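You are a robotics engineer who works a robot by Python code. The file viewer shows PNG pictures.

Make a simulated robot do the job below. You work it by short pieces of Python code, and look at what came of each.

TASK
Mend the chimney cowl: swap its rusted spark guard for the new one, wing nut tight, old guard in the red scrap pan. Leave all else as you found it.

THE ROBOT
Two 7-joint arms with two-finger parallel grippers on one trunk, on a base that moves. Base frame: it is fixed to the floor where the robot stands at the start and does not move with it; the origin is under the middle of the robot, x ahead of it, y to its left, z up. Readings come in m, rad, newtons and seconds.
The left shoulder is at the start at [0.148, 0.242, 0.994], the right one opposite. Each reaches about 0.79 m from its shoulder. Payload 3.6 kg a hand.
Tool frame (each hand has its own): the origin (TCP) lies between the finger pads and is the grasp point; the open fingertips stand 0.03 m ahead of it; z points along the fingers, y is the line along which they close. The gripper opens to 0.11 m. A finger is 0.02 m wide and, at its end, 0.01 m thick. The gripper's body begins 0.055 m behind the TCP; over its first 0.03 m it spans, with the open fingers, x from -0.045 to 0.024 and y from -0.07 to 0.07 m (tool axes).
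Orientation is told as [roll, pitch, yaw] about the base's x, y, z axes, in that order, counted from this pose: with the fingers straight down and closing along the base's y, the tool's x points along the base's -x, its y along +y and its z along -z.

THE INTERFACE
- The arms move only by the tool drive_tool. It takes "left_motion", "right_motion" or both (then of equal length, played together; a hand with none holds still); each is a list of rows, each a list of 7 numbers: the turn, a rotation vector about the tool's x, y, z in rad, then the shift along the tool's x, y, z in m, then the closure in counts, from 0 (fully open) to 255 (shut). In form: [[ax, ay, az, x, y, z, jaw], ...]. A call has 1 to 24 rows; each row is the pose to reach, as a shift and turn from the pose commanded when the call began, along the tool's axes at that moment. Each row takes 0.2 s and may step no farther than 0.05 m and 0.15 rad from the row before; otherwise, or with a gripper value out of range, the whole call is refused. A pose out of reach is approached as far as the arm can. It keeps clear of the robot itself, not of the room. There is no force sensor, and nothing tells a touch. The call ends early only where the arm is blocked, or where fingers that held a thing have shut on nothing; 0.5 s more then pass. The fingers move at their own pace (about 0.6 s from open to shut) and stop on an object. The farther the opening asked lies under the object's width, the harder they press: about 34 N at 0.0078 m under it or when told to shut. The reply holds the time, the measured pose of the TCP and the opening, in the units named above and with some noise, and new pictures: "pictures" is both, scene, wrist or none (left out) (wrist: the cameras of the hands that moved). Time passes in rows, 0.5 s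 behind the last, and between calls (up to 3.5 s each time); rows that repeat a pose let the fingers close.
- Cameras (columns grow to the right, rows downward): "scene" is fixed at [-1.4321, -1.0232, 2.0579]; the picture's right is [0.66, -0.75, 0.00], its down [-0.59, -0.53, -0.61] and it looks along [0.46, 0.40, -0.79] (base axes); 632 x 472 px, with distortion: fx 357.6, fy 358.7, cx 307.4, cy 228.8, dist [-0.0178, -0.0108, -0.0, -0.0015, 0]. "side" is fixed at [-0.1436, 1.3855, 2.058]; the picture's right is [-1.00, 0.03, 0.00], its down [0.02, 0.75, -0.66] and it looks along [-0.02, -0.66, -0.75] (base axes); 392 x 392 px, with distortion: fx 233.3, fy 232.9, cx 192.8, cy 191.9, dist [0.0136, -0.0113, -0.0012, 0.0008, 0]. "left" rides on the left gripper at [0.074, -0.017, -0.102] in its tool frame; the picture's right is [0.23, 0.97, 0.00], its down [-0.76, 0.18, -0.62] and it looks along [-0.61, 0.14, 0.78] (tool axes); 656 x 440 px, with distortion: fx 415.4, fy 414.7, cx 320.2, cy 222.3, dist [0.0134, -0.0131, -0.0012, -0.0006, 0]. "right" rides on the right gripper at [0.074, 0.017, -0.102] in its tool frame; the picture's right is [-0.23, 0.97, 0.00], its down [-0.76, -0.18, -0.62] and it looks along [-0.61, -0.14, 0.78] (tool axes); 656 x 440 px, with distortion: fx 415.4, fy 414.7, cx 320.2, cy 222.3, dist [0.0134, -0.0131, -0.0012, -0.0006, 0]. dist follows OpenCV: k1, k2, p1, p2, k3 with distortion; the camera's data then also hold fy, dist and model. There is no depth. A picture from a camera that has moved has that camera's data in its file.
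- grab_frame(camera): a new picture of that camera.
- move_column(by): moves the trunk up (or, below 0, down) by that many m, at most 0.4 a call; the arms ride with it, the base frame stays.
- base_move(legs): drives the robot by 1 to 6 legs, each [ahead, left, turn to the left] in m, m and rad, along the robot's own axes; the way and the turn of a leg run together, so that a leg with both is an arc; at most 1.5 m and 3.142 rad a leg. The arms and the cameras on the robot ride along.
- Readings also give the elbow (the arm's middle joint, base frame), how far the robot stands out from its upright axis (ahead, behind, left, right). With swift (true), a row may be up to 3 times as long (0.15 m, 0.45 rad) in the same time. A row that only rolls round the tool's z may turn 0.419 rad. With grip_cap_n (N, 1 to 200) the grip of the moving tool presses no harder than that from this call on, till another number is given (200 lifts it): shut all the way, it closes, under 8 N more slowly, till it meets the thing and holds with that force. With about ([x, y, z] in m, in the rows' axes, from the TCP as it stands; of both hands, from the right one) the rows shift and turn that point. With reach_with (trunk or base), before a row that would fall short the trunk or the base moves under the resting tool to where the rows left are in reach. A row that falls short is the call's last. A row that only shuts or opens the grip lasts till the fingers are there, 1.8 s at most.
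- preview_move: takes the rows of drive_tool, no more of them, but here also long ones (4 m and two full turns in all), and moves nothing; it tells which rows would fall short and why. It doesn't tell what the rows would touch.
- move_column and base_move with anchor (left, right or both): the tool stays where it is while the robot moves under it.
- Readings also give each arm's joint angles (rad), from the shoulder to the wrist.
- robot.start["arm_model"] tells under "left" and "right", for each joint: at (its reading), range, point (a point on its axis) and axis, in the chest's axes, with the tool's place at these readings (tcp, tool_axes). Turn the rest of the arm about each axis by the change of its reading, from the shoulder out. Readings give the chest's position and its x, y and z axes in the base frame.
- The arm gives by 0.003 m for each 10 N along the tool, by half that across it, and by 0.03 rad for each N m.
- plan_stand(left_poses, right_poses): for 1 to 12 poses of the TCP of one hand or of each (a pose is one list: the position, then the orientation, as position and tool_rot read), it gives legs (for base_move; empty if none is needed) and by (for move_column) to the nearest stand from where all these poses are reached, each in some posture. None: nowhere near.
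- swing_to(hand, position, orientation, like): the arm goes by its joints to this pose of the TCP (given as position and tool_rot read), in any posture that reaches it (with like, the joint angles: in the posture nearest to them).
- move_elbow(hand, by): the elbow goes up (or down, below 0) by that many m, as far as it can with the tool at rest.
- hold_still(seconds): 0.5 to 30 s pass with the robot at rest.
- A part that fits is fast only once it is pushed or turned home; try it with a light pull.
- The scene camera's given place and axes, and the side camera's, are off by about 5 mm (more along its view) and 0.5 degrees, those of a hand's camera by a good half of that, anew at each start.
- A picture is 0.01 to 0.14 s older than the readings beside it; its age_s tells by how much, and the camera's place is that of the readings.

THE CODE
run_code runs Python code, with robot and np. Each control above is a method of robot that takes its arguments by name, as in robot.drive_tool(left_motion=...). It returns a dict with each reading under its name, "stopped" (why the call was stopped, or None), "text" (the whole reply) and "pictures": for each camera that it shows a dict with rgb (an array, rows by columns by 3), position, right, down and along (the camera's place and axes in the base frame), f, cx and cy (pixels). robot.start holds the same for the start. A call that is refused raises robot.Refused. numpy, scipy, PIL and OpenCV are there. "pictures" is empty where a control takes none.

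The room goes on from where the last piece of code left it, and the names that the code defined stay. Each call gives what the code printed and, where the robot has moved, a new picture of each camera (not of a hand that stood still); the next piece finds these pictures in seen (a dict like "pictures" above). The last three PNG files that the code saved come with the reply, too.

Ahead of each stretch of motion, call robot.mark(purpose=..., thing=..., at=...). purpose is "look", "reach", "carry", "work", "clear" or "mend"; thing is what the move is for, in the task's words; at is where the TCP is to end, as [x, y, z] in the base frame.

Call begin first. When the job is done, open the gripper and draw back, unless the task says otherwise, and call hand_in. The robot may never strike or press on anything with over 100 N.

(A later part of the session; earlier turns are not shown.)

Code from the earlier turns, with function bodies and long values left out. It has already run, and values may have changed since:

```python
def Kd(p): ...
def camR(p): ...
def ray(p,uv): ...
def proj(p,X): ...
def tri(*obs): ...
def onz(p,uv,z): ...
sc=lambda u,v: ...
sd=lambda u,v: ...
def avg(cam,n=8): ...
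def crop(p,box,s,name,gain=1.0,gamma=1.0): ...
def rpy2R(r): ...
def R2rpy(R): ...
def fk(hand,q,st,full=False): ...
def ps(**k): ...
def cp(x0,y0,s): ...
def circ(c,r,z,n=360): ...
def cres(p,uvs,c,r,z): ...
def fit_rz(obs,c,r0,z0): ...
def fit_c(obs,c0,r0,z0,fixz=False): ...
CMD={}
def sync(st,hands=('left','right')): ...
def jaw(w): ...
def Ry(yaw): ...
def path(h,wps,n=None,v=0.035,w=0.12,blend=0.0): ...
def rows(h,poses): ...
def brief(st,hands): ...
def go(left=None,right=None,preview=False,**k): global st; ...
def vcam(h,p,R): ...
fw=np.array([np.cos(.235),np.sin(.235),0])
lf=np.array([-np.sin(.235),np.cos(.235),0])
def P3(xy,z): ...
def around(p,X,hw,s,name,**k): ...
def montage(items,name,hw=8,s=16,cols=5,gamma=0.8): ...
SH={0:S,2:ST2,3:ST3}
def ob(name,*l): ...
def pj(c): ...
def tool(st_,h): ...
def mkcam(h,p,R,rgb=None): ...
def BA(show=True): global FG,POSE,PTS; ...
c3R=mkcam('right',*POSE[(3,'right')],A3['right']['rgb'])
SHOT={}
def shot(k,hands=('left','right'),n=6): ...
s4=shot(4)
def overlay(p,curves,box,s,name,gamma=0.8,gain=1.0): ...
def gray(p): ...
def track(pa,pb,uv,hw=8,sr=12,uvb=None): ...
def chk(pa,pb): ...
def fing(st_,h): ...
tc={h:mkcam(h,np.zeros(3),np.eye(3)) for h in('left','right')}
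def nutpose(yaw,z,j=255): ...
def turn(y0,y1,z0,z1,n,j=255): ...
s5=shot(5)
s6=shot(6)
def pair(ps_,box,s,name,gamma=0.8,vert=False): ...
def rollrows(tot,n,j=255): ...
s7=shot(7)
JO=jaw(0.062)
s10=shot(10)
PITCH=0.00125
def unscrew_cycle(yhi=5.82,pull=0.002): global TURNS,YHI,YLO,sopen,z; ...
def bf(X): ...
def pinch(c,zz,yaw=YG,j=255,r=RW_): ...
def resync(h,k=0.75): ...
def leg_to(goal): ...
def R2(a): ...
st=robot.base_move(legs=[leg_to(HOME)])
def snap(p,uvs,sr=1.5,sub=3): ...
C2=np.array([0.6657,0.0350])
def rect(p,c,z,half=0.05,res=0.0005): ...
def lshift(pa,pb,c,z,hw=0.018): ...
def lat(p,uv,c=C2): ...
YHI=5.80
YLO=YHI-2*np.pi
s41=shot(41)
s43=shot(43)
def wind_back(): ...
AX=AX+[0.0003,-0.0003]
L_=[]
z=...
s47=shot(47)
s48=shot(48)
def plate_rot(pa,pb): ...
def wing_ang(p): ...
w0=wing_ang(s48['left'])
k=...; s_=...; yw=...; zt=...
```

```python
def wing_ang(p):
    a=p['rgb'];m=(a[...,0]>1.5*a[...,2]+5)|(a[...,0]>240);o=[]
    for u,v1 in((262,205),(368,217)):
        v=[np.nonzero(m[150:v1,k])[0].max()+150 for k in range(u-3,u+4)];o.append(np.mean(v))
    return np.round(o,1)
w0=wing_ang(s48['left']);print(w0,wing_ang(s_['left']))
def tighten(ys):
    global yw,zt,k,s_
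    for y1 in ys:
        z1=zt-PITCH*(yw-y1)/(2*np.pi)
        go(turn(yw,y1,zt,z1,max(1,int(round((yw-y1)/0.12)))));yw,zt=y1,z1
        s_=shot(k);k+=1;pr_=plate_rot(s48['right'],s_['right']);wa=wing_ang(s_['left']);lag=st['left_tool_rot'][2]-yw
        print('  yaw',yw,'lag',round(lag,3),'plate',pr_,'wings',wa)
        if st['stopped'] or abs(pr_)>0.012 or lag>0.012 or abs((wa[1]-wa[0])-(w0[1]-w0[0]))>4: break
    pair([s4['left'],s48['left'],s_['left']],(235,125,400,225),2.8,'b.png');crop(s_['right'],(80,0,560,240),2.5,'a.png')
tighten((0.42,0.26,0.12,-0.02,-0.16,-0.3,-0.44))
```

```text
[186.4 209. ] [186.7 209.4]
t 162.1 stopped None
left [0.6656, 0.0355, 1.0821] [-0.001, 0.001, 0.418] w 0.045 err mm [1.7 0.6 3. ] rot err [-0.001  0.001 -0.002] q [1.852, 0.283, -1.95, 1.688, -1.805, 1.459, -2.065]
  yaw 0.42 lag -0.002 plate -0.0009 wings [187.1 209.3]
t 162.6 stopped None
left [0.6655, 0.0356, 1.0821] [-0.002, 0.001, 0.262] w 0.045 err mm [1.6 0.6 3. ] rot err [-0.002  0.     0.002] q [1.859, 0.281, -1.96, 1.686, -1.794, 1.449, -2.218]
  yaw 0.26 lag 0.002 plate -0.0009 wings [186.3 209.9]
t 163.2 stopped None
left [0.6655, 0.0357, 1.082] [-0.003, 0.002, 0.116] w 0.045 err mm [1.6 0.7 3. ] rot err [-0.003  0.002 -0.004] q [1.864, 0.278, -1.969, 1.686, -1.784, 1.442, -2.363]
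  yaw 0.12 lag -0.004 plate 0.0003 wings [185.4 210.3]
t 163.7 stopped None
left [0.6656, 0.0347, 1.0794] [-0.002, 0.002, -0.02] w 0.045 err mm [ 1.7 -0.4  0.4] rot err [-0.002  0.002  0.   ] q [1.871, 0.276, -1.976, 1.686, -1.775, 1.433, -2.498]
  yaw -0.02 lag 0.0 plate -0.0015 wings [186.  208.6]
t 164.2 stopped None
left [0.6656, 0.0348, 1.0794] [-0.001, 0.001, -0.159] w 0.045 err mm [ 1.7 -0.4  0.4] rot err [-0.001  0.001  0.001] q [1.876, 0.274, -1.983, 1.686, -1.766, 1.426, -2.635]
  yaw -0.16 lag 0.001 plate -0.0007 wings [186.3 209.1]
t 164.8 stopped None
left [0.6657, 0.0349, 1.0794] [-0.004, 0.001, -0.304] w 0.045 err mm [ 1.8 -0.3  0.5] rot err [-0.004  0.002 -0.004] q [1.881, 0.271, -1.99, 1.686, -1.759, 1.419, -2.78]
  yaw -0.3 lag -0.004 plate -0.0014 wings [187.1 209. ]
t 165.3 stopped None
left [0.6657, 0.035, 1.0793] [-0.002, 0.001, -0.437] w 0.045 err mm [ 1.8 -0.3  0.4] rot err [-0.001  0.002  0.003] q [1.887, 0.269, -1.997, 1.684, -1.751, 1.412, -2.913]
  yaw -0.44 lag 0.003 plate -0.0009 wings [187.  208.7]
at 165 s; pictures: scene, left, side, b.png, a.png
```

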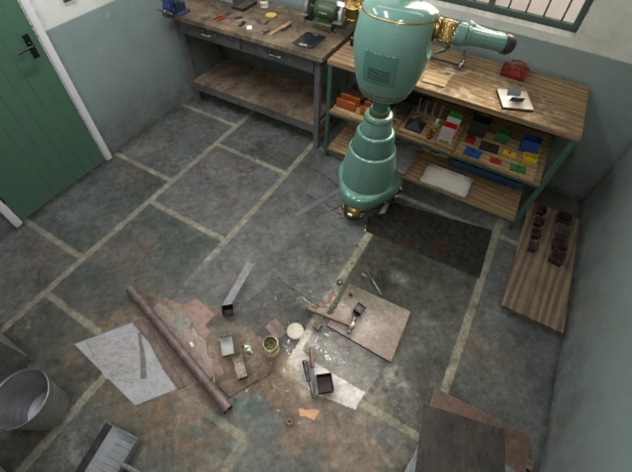

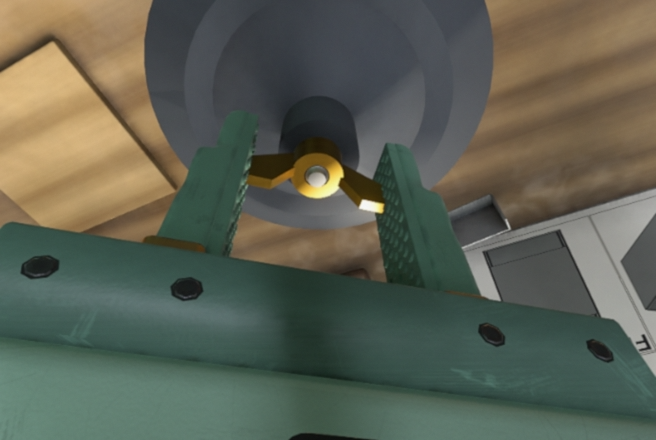

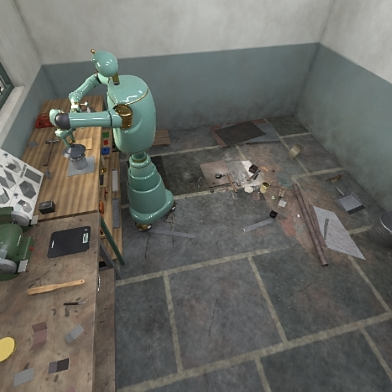

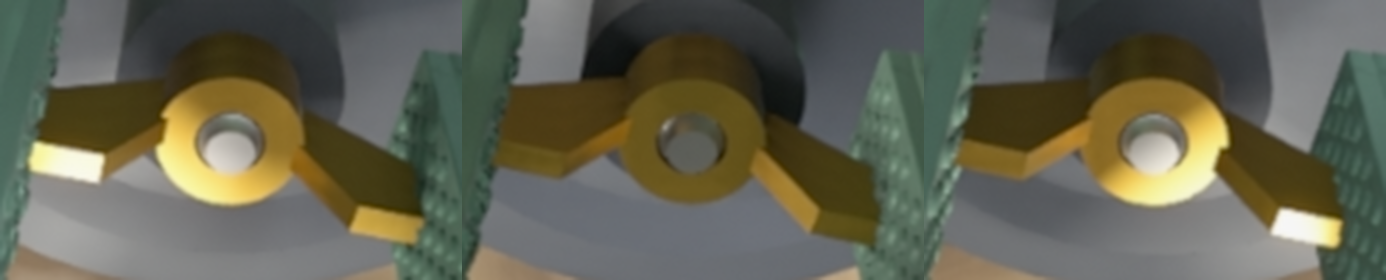

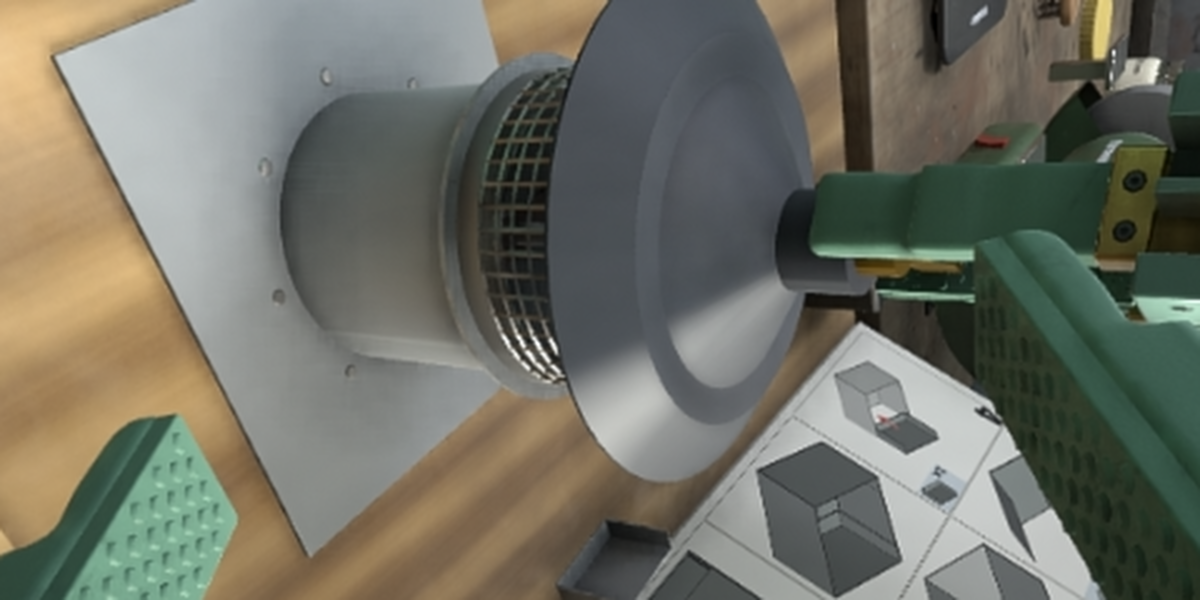

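```python
sE=s_
pair([s4['left'],s7['left'],sE['left']],(297,155,337,197),11.5,'b.png',gamma=1.0)
def stud_off(p):
    a=np.asarray(p['rgb'],float)[:,316:319].mean(1);v=np.arange(140,210,0.05);pr=np.stack([np.interp(v,np.arange(440),a[:,c]) for c in range(3)],1)
    def edge(ch,lo,hi,sg):
        g=sg*(pr[40:,ch]-pr[:-40,ch]);vv=v[20:-20];m=(vv>lo)&(vv<hi);w_=np.clip(g[m]-0.6*g[m].max(),0,None);return (vv[m]@w_)/w_.sum()
    h0=edge(0,148,158,1);s0=edge(2,167,175,1);s1=edge(2,183,191,-1);h1=edge(2,194,202,1)
    return np.round([h0,s0,s1,h1,s0-h0,s1-h0],2)
for kk in [4,5,6,7,46]+list(range(48,k)): print(kk,SH[kk]['left_tool_rot'][2],stud_off(SHOT[kk]['left']))
```

```text
4 0.232 [152.31 171.78 186.84 197.12  19.47  34.53]
5 0.586 [152.23 171.63 186.69 196.82  19.4   34.46]
6 2.134 [152.22 171.17 186.11 196.93  18.95  33.89]
7 -0.411 [152.24 169.6  184.56 197.35  17.36  32.32]
46 -0.485 [153.22 170.5  185.67 197.55  17.27  32.44]
48 1.498 [152.93 171.54 186.44 197.34  18.61  33.52]
49 0.901 [152.74 171.54 186.58 197.51  18.8   33.84]
50 0.62 [152.7  171.64 186.73 197.19  18.94  34.02]
51 0.418 [152.64 171.72 186.79 196.41  19.08  34.15]
52 0.262 [152.68 171.76 186.81 196.33  19.08  34.13]
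53 0.116 [152.62 171.65 186.46 199.91  19.03  33.84]
54 -0.02 [152.65 171.63 186.72 201.26  18.97  34.07]
55 -0.159 [152.68 171.71 186.8  201.37  19.03  34.13]
56 -0.304 [152.59 171.83 186.63 201.04  19.24  34.04]
57 -0.437 [152.6  172.15 186.87 197.77  19.55  34.27]
at 165 s; pictures: b.png
```

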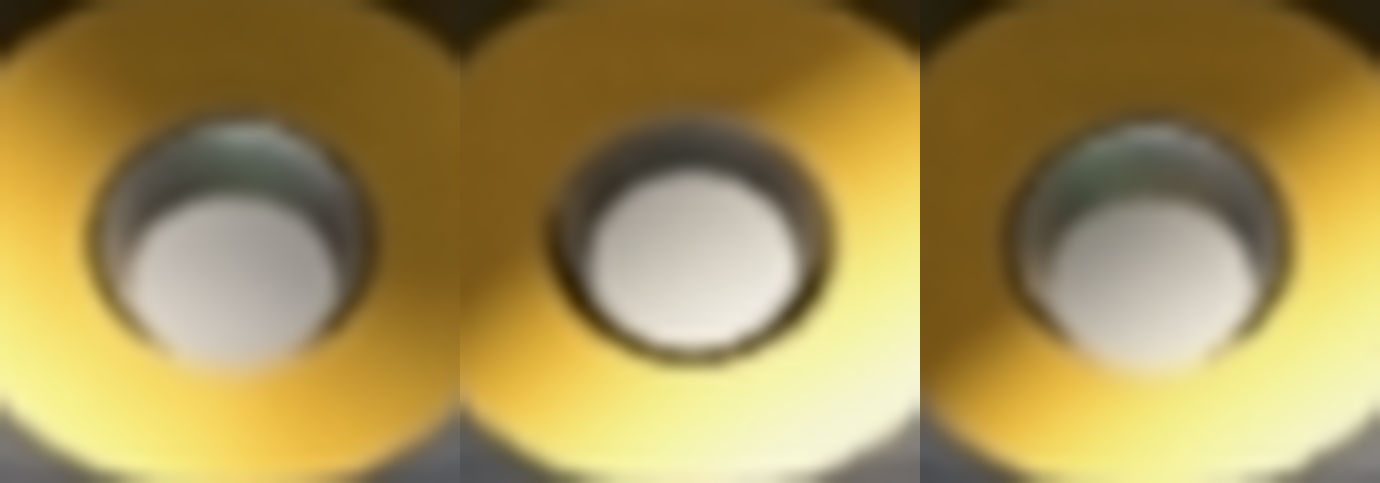

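```python
zo=1.0799
go([nutpose(yw,zo,JO)]+turn(yw,yw+np.pi,zo,zo,9,JO));yw+=np.pi
s58=shot(58);print(wing_ang(s58['left']),track(s48['left'],s58['left'],(317,180),18,8));k=59
go([nutpose(yw,zo),nutpose(yw-0.05,zo-0.0012)]);yw-=0.05;zt=zo-0.0012
s_=shot(k);k+=1;w0=wing_ang(s_['left']);print(w0)
tighten([yw-0.15*i for i in range(1,7)])
```

```text
t 167.7 stopped None
left [0.665, 0.035, 1.0799] [0.0, 0.005, 2.709] w 0.0621 err mm [0.1 0.1 0. ] rot err [-0.002 -0.005  0.007] q [1.693, 0.325, -1.759, 1.688, -2.033, 1.662, 0.169]
[186.4 210.6] [ 0.2  -5.98  0.46]
t 168.7 stopped None
left [0.665, 0.0352, 1.0797] [0.0, -0.001, 2.661] w 0.0453 err mm [0.2 0.3 1. ] rot err [0.    0.001 0.009] q [1.698, 0.319, -1.768, 1.677, -2.023, 1.66, 0.115]
[186.6 210.4]
t 169.3 stopped None
left [0.6651, 0.0352, 1.0796] [0.0, -0.003, 2.509] w 0.0453 err mm [0.3 0.4 0.9] rot err [0.002 0.002 0.007] q [1.71, 0.318, -1.784, 1.679, -2.005, 1.644, -0.026]
  yaw 2.5015926535897934 lag 0.007 plate -0.0005 wings [186.1 210. ]
t 169.8 stopped None
left [0.6651, 0.0353, 1.0796] [0.0, -0.003, 2.361] w 0.0453 err mm [0.3 0.6 1. ] rot err [0.002 0.002 0.009] q [1.723, 0.312, -1.798, 1.676, -1.988, 1.628, -0.173]
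  yaw 2.3515926535897935 lag 0.009 plate -0.0007 wings [185.6 210.1]
t 170.3 stopped None
left [0.6654, 0.035, 1.0796] [-0.001, -0.007, 2.214] w 0.045 err mm [0.7 0.3 1. ] rot err [0.006 0.003 0.012] q [1.735, 0.309, -1.813, 1.674, -1.97, 1.614, -0.316]
  yaw 2.2015926535897936 lag 0.012 plate -0.0006 wings [187.6 209.7]
at 170 s; pictures: scene, left, side, b.png, a.png
```

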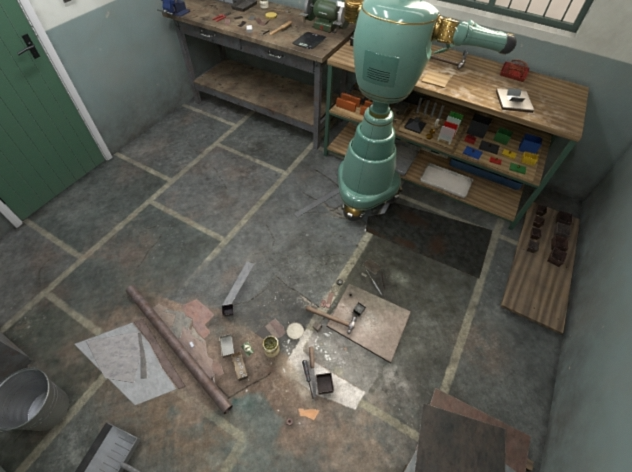

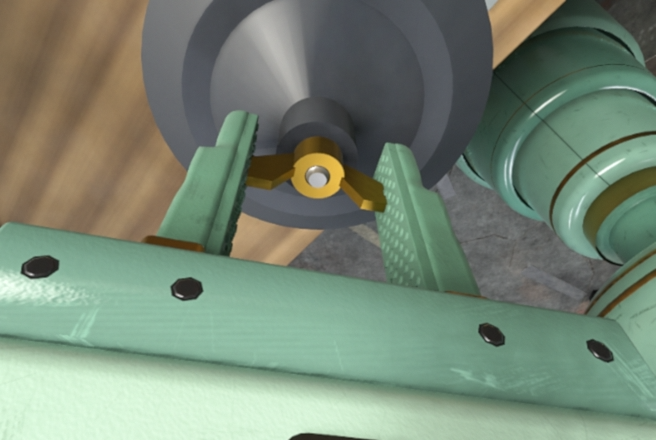

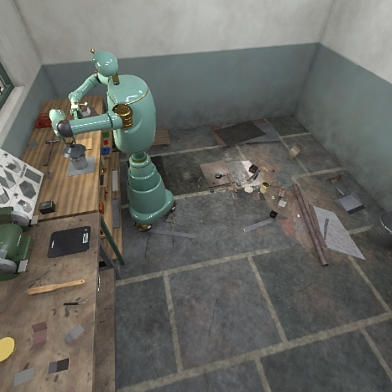

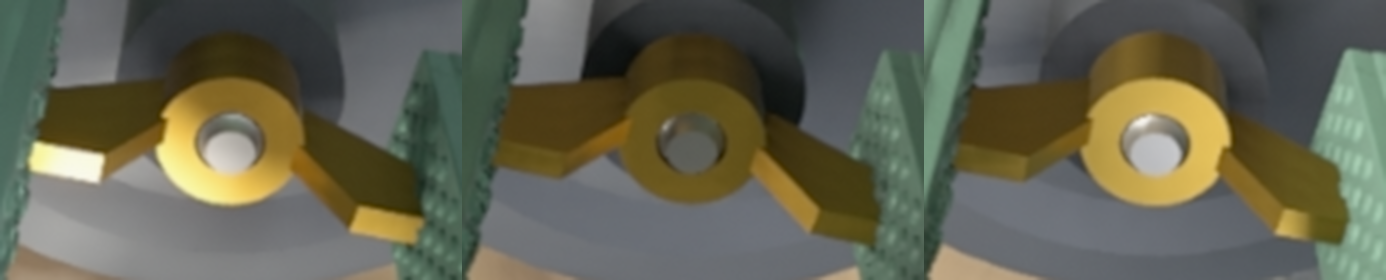

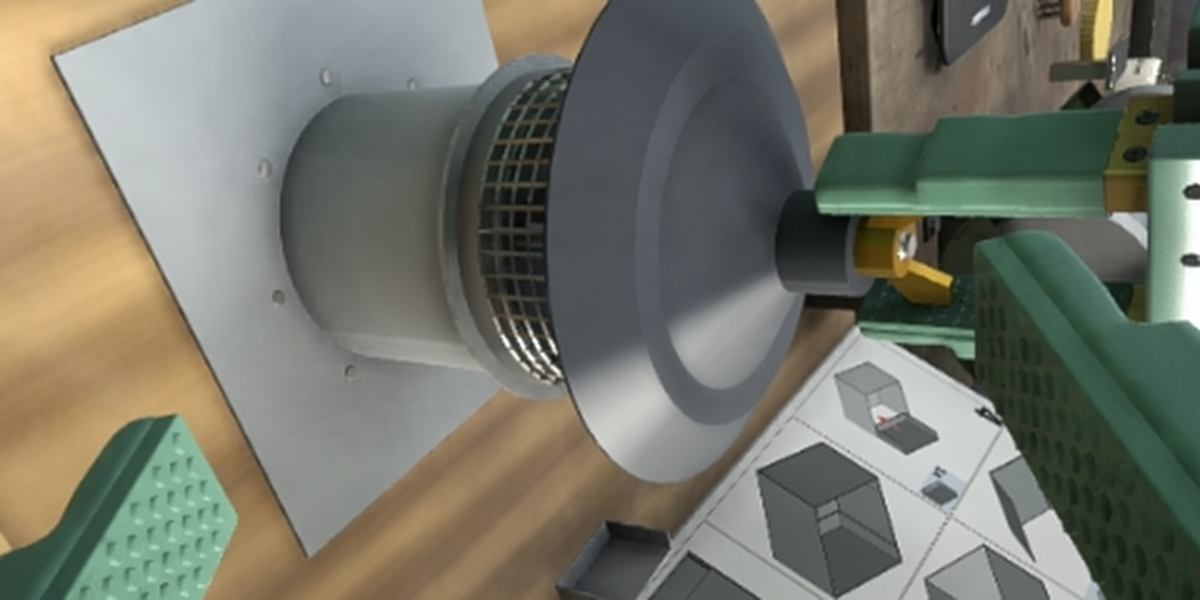

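```python
def tighten(ys,lagmax=0.028,slip=9):
    global yw,zt,k,s_
    for y1 in ys:
        go(turn(yw,y1,zt,zt,1));yw=y1
        s_=shot(k);k+=1;pr_=plate_rot(s48['right'],s_['right']);wa=wing_ang(s_['left']);lag=st['left_tool_rot'][2]-yw
        print('  yaw',round(yw,3),'lag',round(lag,3),'plate',pr_,'wings',wa,stud_off(s_['left'])[4:])
        if st['stopped'] or abs(pr_)>0.012 or lag>lagmax or abs((wa[1]-wa[0])-(w0[1]-w0[0]))>slip: break
    pair([s4['left'],s48['left'],s_['left']],(235,125,400,225),2.8,'b.png');crop(s_['right'],(80,0,560,240),2.5,'a.png')
tighten([yw-0.08*i for i in range(1,8)])
```

```text
t 170.9 stopped None
left [0.6655, 0.0347, 1.0796] [0.001, -0.003, 2.139] w 0.045 err mm [0.8 0.  1. ] rot err [0.002 0.002 0.017] q [1.74, 0.309, -1.819, 1.677, -1.965, 1.604, -0.384]
  yaw 2.122 lag 0.017 plate -0.0007 wings [189.6 209. ] [17.36 34.73]
t 171.4 stopped None
left [0.6654, 0.0347, 1.0795] [-0.001, -0.002, 2.064] w 0.0453 err mm [0.8 0.  0.9] rot err [0.002 0.    0.022] q [1.745, 0.311, -1.826, 1.681, -1.958, 1.595, -0.456]
  yaw 2.042 lag 0.022 plate -0.0008 wings [190.4 207.4] [15.38 34.59]
t 172.0 stopped None
left [0.6667, 0.0342, 1.0787] [-0.001, -0.004, 1.978] w 0.0452 err mm [ 2.1 -0.4  0.1] rot err [0.004 0.001 0.016] q [1.751, 0.305, -1.834, 1.679, -1.951, 1.588, -0.536]
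  yaw 1.962 lag 0.016 plate -0.0007 wings [194.4 206.3] [14.14 34.58]
at 172 s; pictures: scene, left, side, b.png, a.png
```

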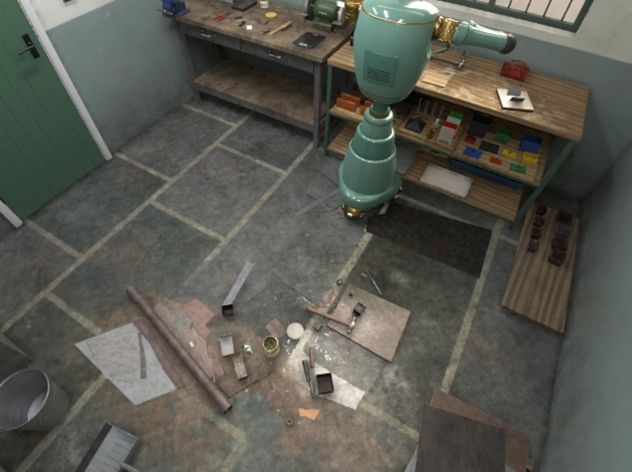

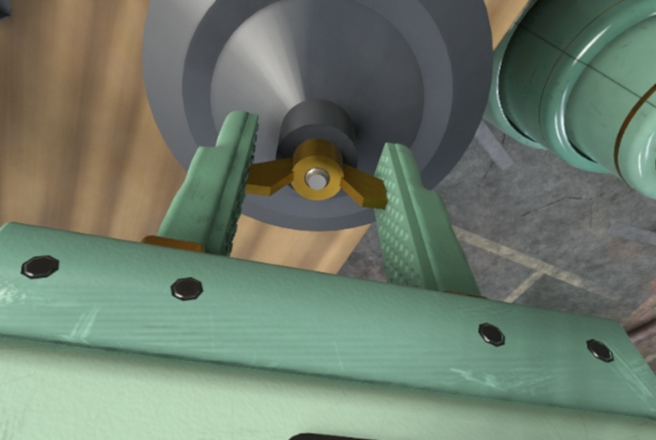

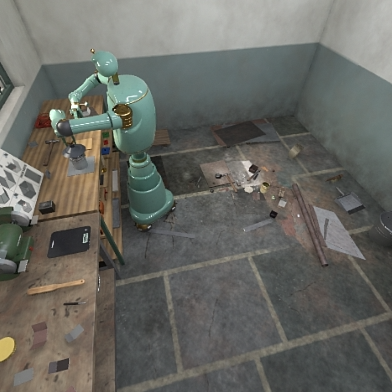

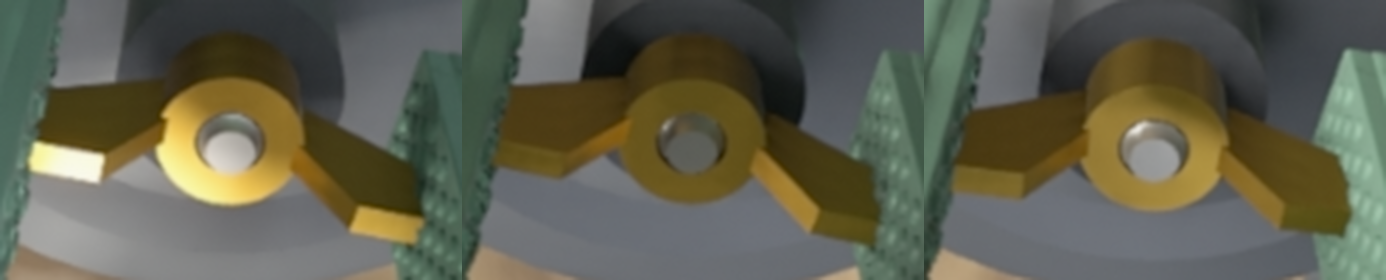

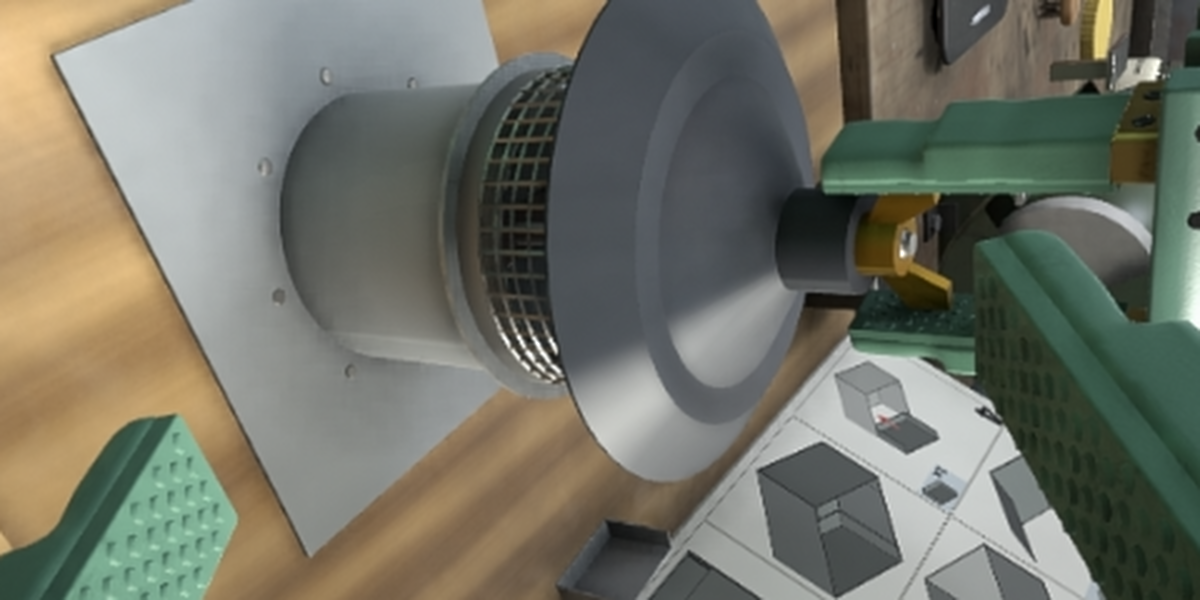

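```python
ks=list(range(60,k))
pair([SHOT[kk]['right'] for kk in ks[-4:]],(420,65,470,135),7,'a.png')
for kk in ks:
    p=SHOT[kk]['left'];wa=wing_ang(p);a=onz(tc['left'],(262,wa[0]),0.003);b=onz(tc['left'],(368,wa[1]),0.003);d=rpy2R(SH[kk]['left_tool_rot'])@(b-a)
    print(kk,SH[kk]['left_tool_rot'][2],round((np.arctan2(d[1],d[0])-np.pi/2)%(2*np.pi),3),track(SHOT[kk-1]['right'],SHOT[kk]['right'],(456,116),6,8))
```

```text
60 2.509 2.467 [-1.7   4.06  0.95]
61 2.361 2.313 [-2.26  4.04  0.94]
62 2.214 2.191 [-0.39  1.42  0.95]
63 2.139 2.146 [-0.17  0.21  0.98]
64 2.064 2.097 [-0.32  0.33  0.97]
65 1.978 2.068 [0.33 0.72 0.95]
at 172 s; pictures: a.png
```

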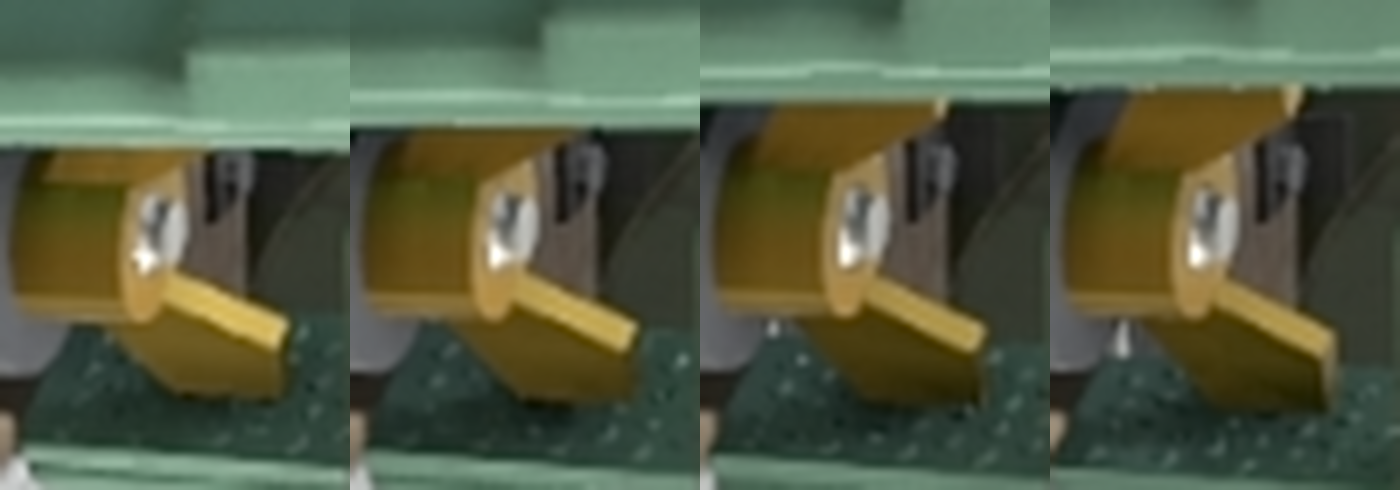

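```python
for kk in [4,5,6,7,57,58,59,60,61,62,63,64,65]:
    wa=wing_ang(SHOT[kk]['left']);print(kk,wa,round(wa[1]-wa[0],1),SH[kk]['left_gripper_width'])
pair([s4['left'],s5['left'],SHOT[65]['left']],(235,140,400,222),5,'b.png',vert=True)
```

```text
4 [186.9 208.7] 21.8 0.045
5 [188.  208.1] 20.1 0.045
6 [187.7 209.6] 21.9 0.045
7 [187.7 207.4] 19.7 0.045
57 [187.  208.7] 21.7 0.045
58 [186.4 210.6] 24.2 0.0621
59 [186.6 210.4] 23.8 0.0453
60 [186.1 210. ] 23.9 0.0453
61 [185.6 210.1] 24.5 0.0453
62 [187.6 209.7] 22.1 0.045
63 [189.6 209. ] 19.4 0.045
64 [190.4 207.4] 17.0 0.0453
65 [194.4 206.3] 11.9 0.0452
at 172 s; pictures: b.png
```

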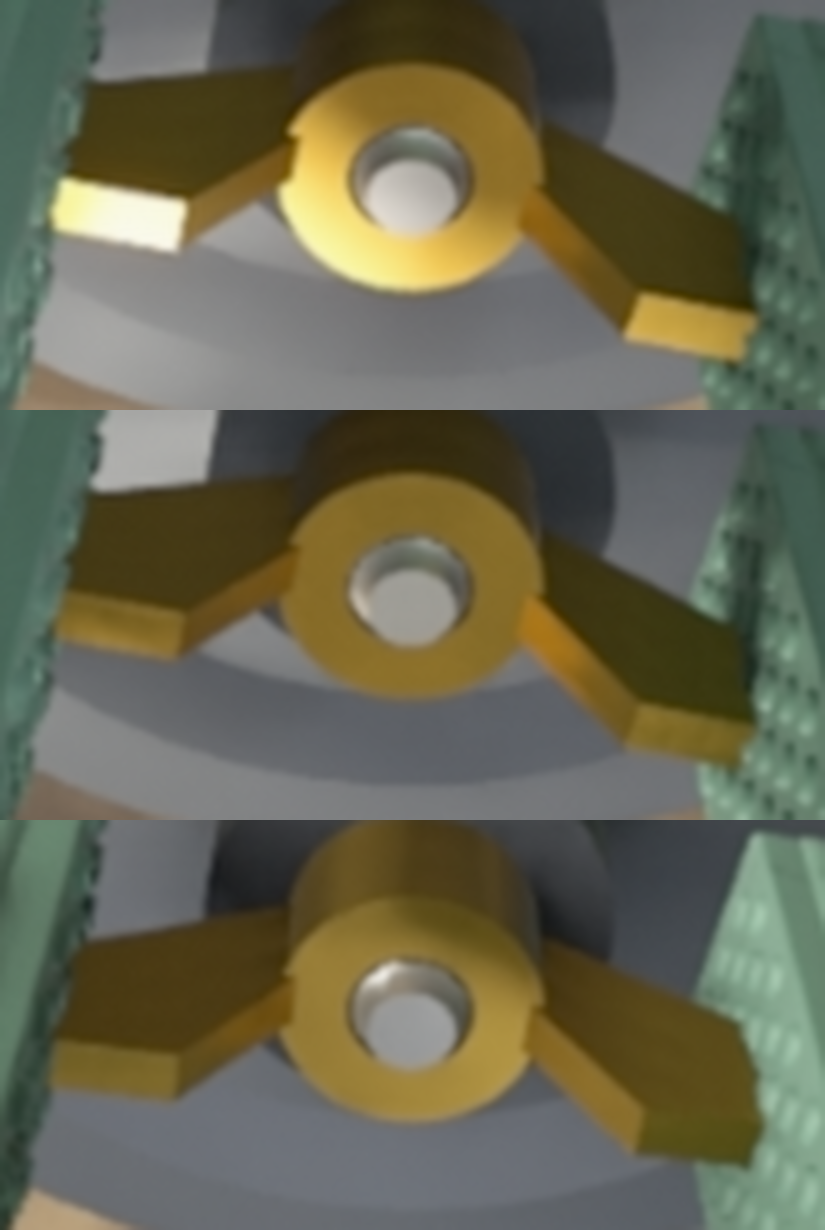

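```python
def nut_yaw(kk):
    wa=wing_ang(SHOT[kk]['left']);a=onz(tc['left'],(262,wa[0]),0.003);b=onz(tc['left'],(368,wa[1]),0.003);d=rpy2R(SH[kk]['left_tool_rot'])@(b-a);return round((np.arctan2(d[1],d[0])-np.pi/2)%(2*np.pi),3)
tighten([yw-0.08]);print(nut_yaw(k-1),track(SHOT[k-2]['right'],SHOT[k-1]['right'],(456,116),6,8))
```

```text
t 172.5 stopped None
left [0.6665, 0.0345, 1.0785] [0.002, -0.002, 1.89] w 0.0446 err mm [ 1.9 -0.1 -0.1] rot err [0.001 0.003 0.008] q [1.756, 0.305, -1.841, 1.677, -1.939, 1.58, -0.625]
  yaw 1.882 lag 0.008 plate -0.0007 wings [197.3 202. ] [13.   34.55]
2.063 [-0.31  0.34  0.97]
at 172 s; pictures: scene, left, side, b.png, a.png
```

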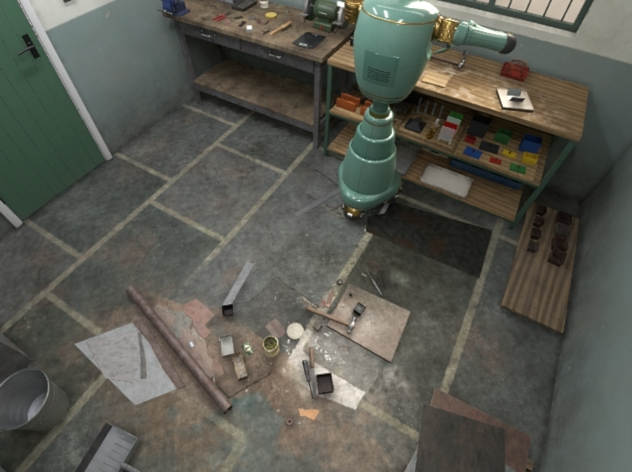

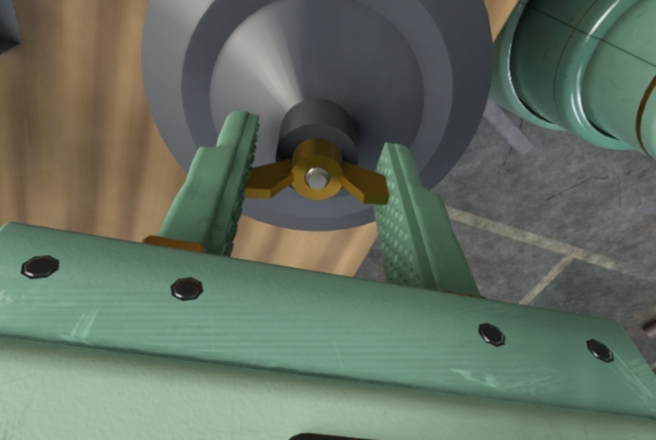

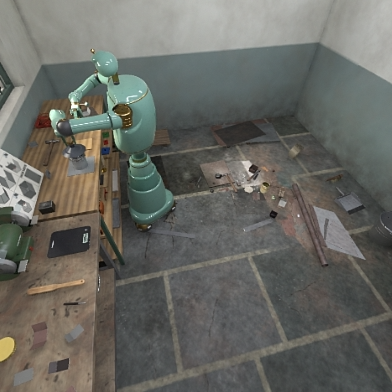

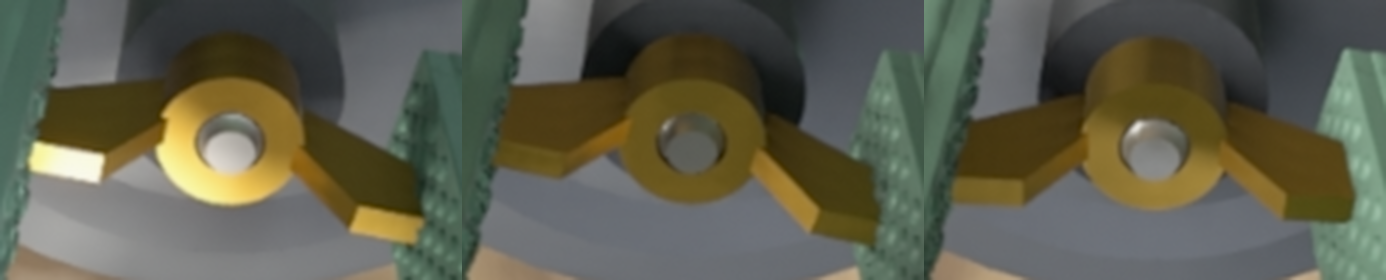

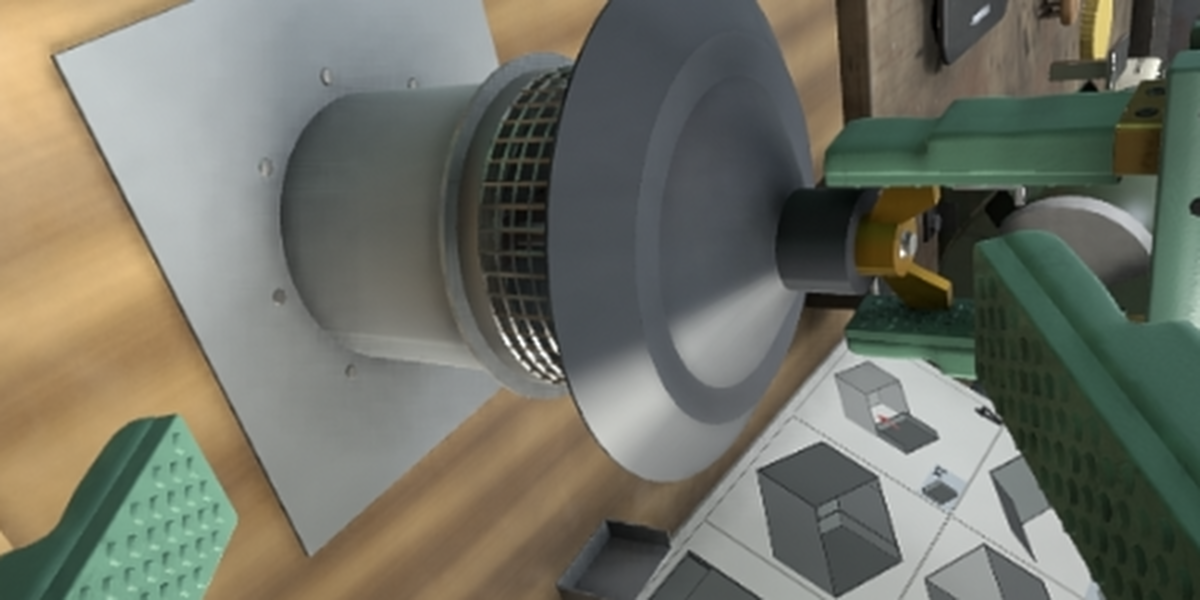

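```python
LE=P3(C2,1.19)-0.10*fw+0.12*lf
robot.mark(purpose='clear',thing='wing nut',at=LE.tolist())
go([nutpose(yw,zt+0.0006,jaw(0.066))])
sF=shot(k);k+=1;print(nut_yaw(k-1),track(SHOT[k-2]['right'],sF['right'],(456,116),6,8),plate_rot(s48['right'],sF['right']))
if abs(nut_yaw(k-1)-2.063)<0.06:
    n=10
    pl=path('left',[nutpose(yw,1.14,jaw(0.09)),(LE,Ry(yw-0.3),0)],n=n,blend=1.0)
    pr=path('right',[(CMD['right'][0]-0.04*fw-0.02*lf+[0,0,0.03],CMD['right'][1],0)],n=n)
    go(pl,pr,preview=True);go(pl,pr)
    sG=shot(k);k+=1
    crop(sG['right'],(60,20,480,290),3.2,'b.png',1.1,0.85)
    crop(avg('side'),(20,95,130,195),10,'c.png',1.1,0.9)
pair([c3R,sF['right']],(240,0,480,200),2.9,'a.png')
```

```text
t 173.1 stopped None
left [0.6656, 0.0338, 1.0775] [0.001, -0.002, 1.883] w 0.0659 err mm [ 1.  -0.8 -1.7] rot err [0.002 0.002 0.001] q [1.756, 0.305, -1.843, 1.681, -1.941, 1.578, -0.628]
2.061 [-0.41  0.28  0.92] -0.0002
every row is in reach
t 175.6 stopped None
left [0.5412, 0.129, 1.1892] [-0.005, 0.001, 1.582] w 0.1099 err mm [ 0.7  0.6 -0.8] rot err [-0.001 -0.005  0.   ] q [2.07, 0.791, -1.789, 2.236, -1.812, 1.751, -0.955]
right [0.62, -0.2048, 1.1308] [0.999, 0.0, 0.242] w 0.11 err mm [ 0.  -0.6  0.8] rot err [-0.001 -0.    -0.002] q [1.262, 1.363, -1.422, 2.246, -1.157, 0.902, -2.897]
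at 176 s; pictures: scene, right, left, side, b.png, c.png, a.png
```

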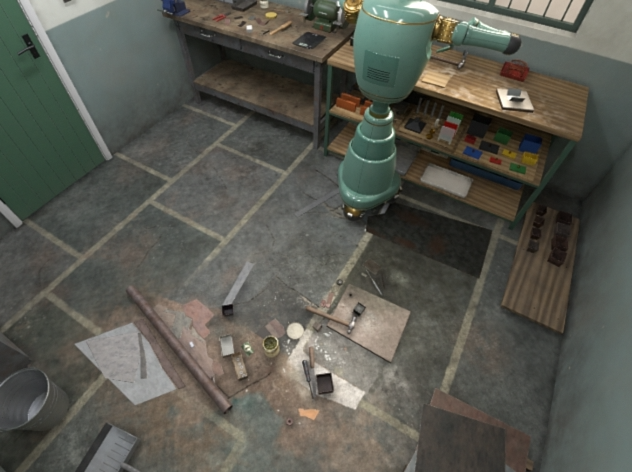

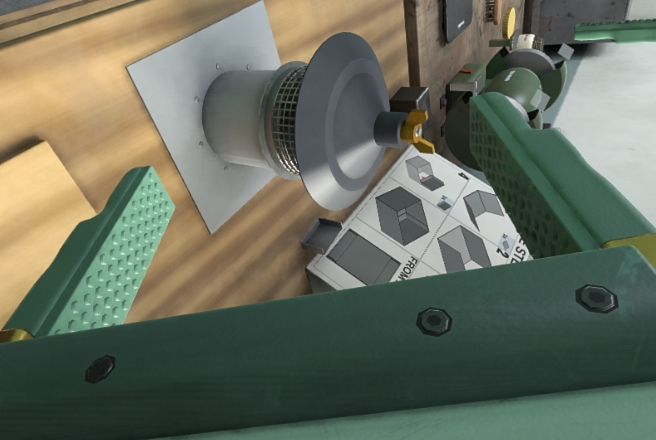

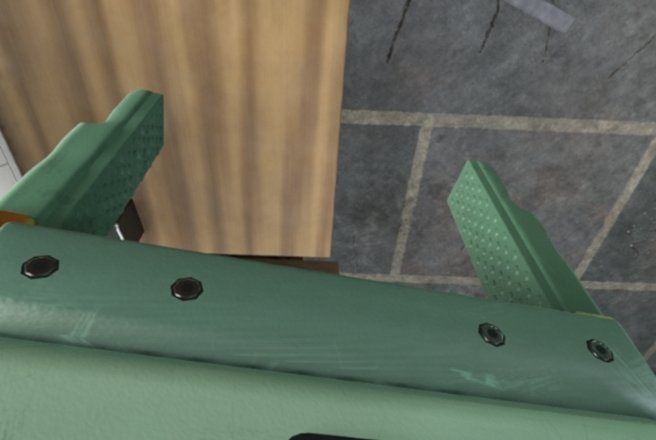

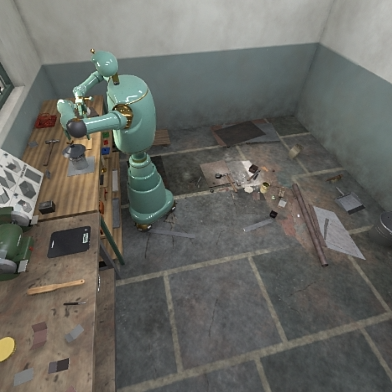

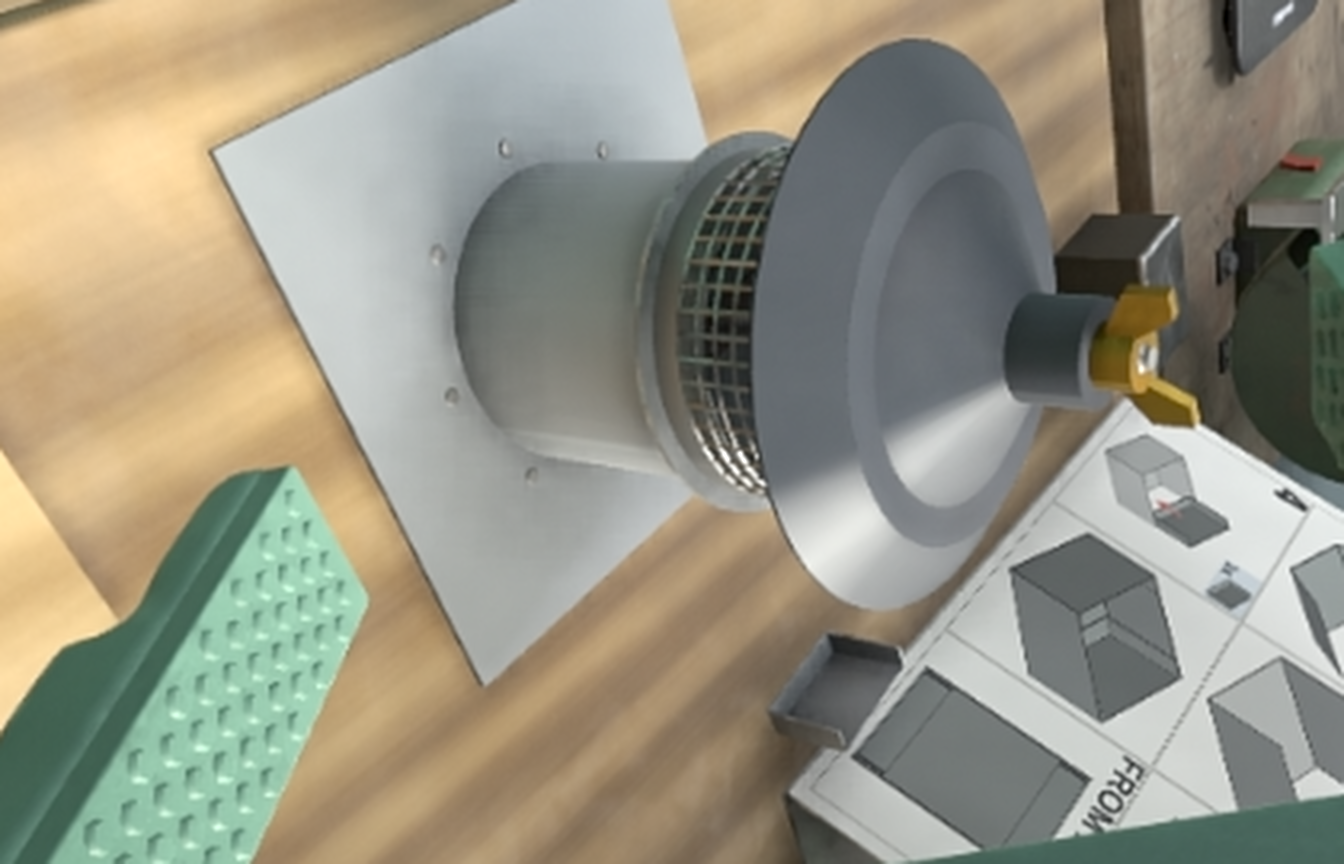

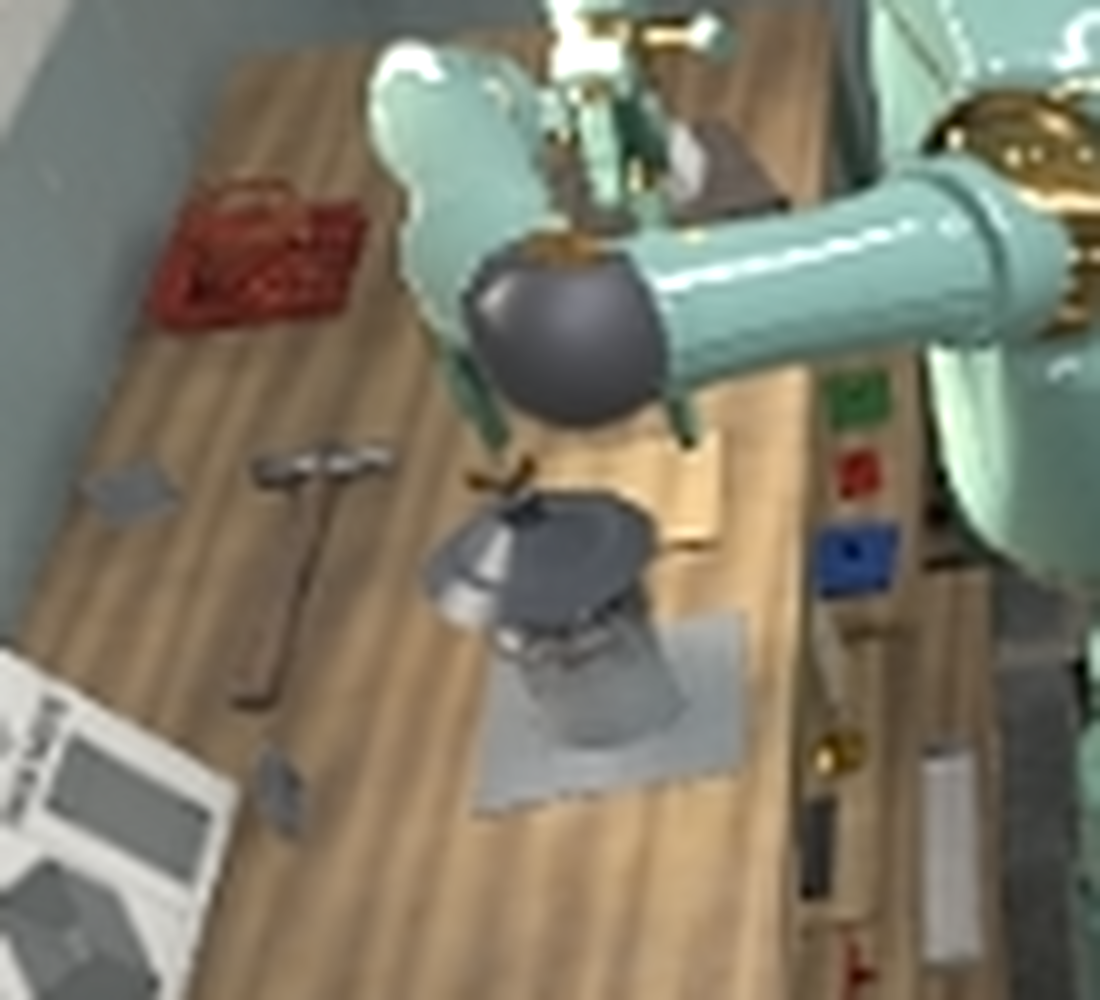

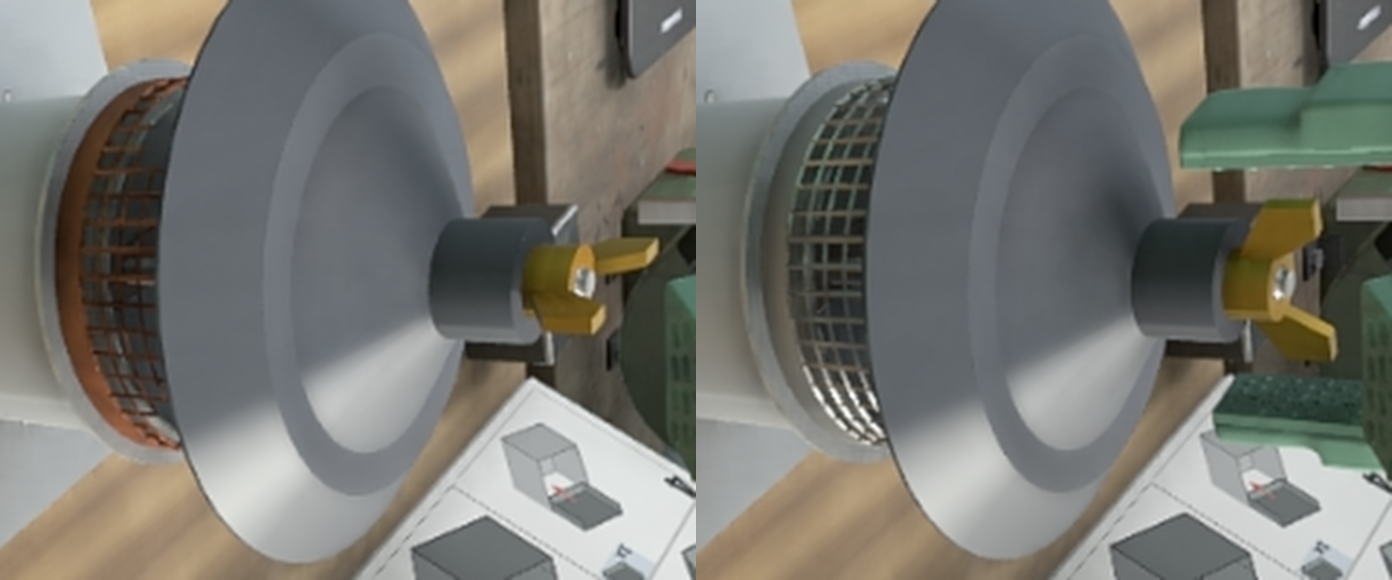

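Request:
hand_in()

```text
Handed in.
```

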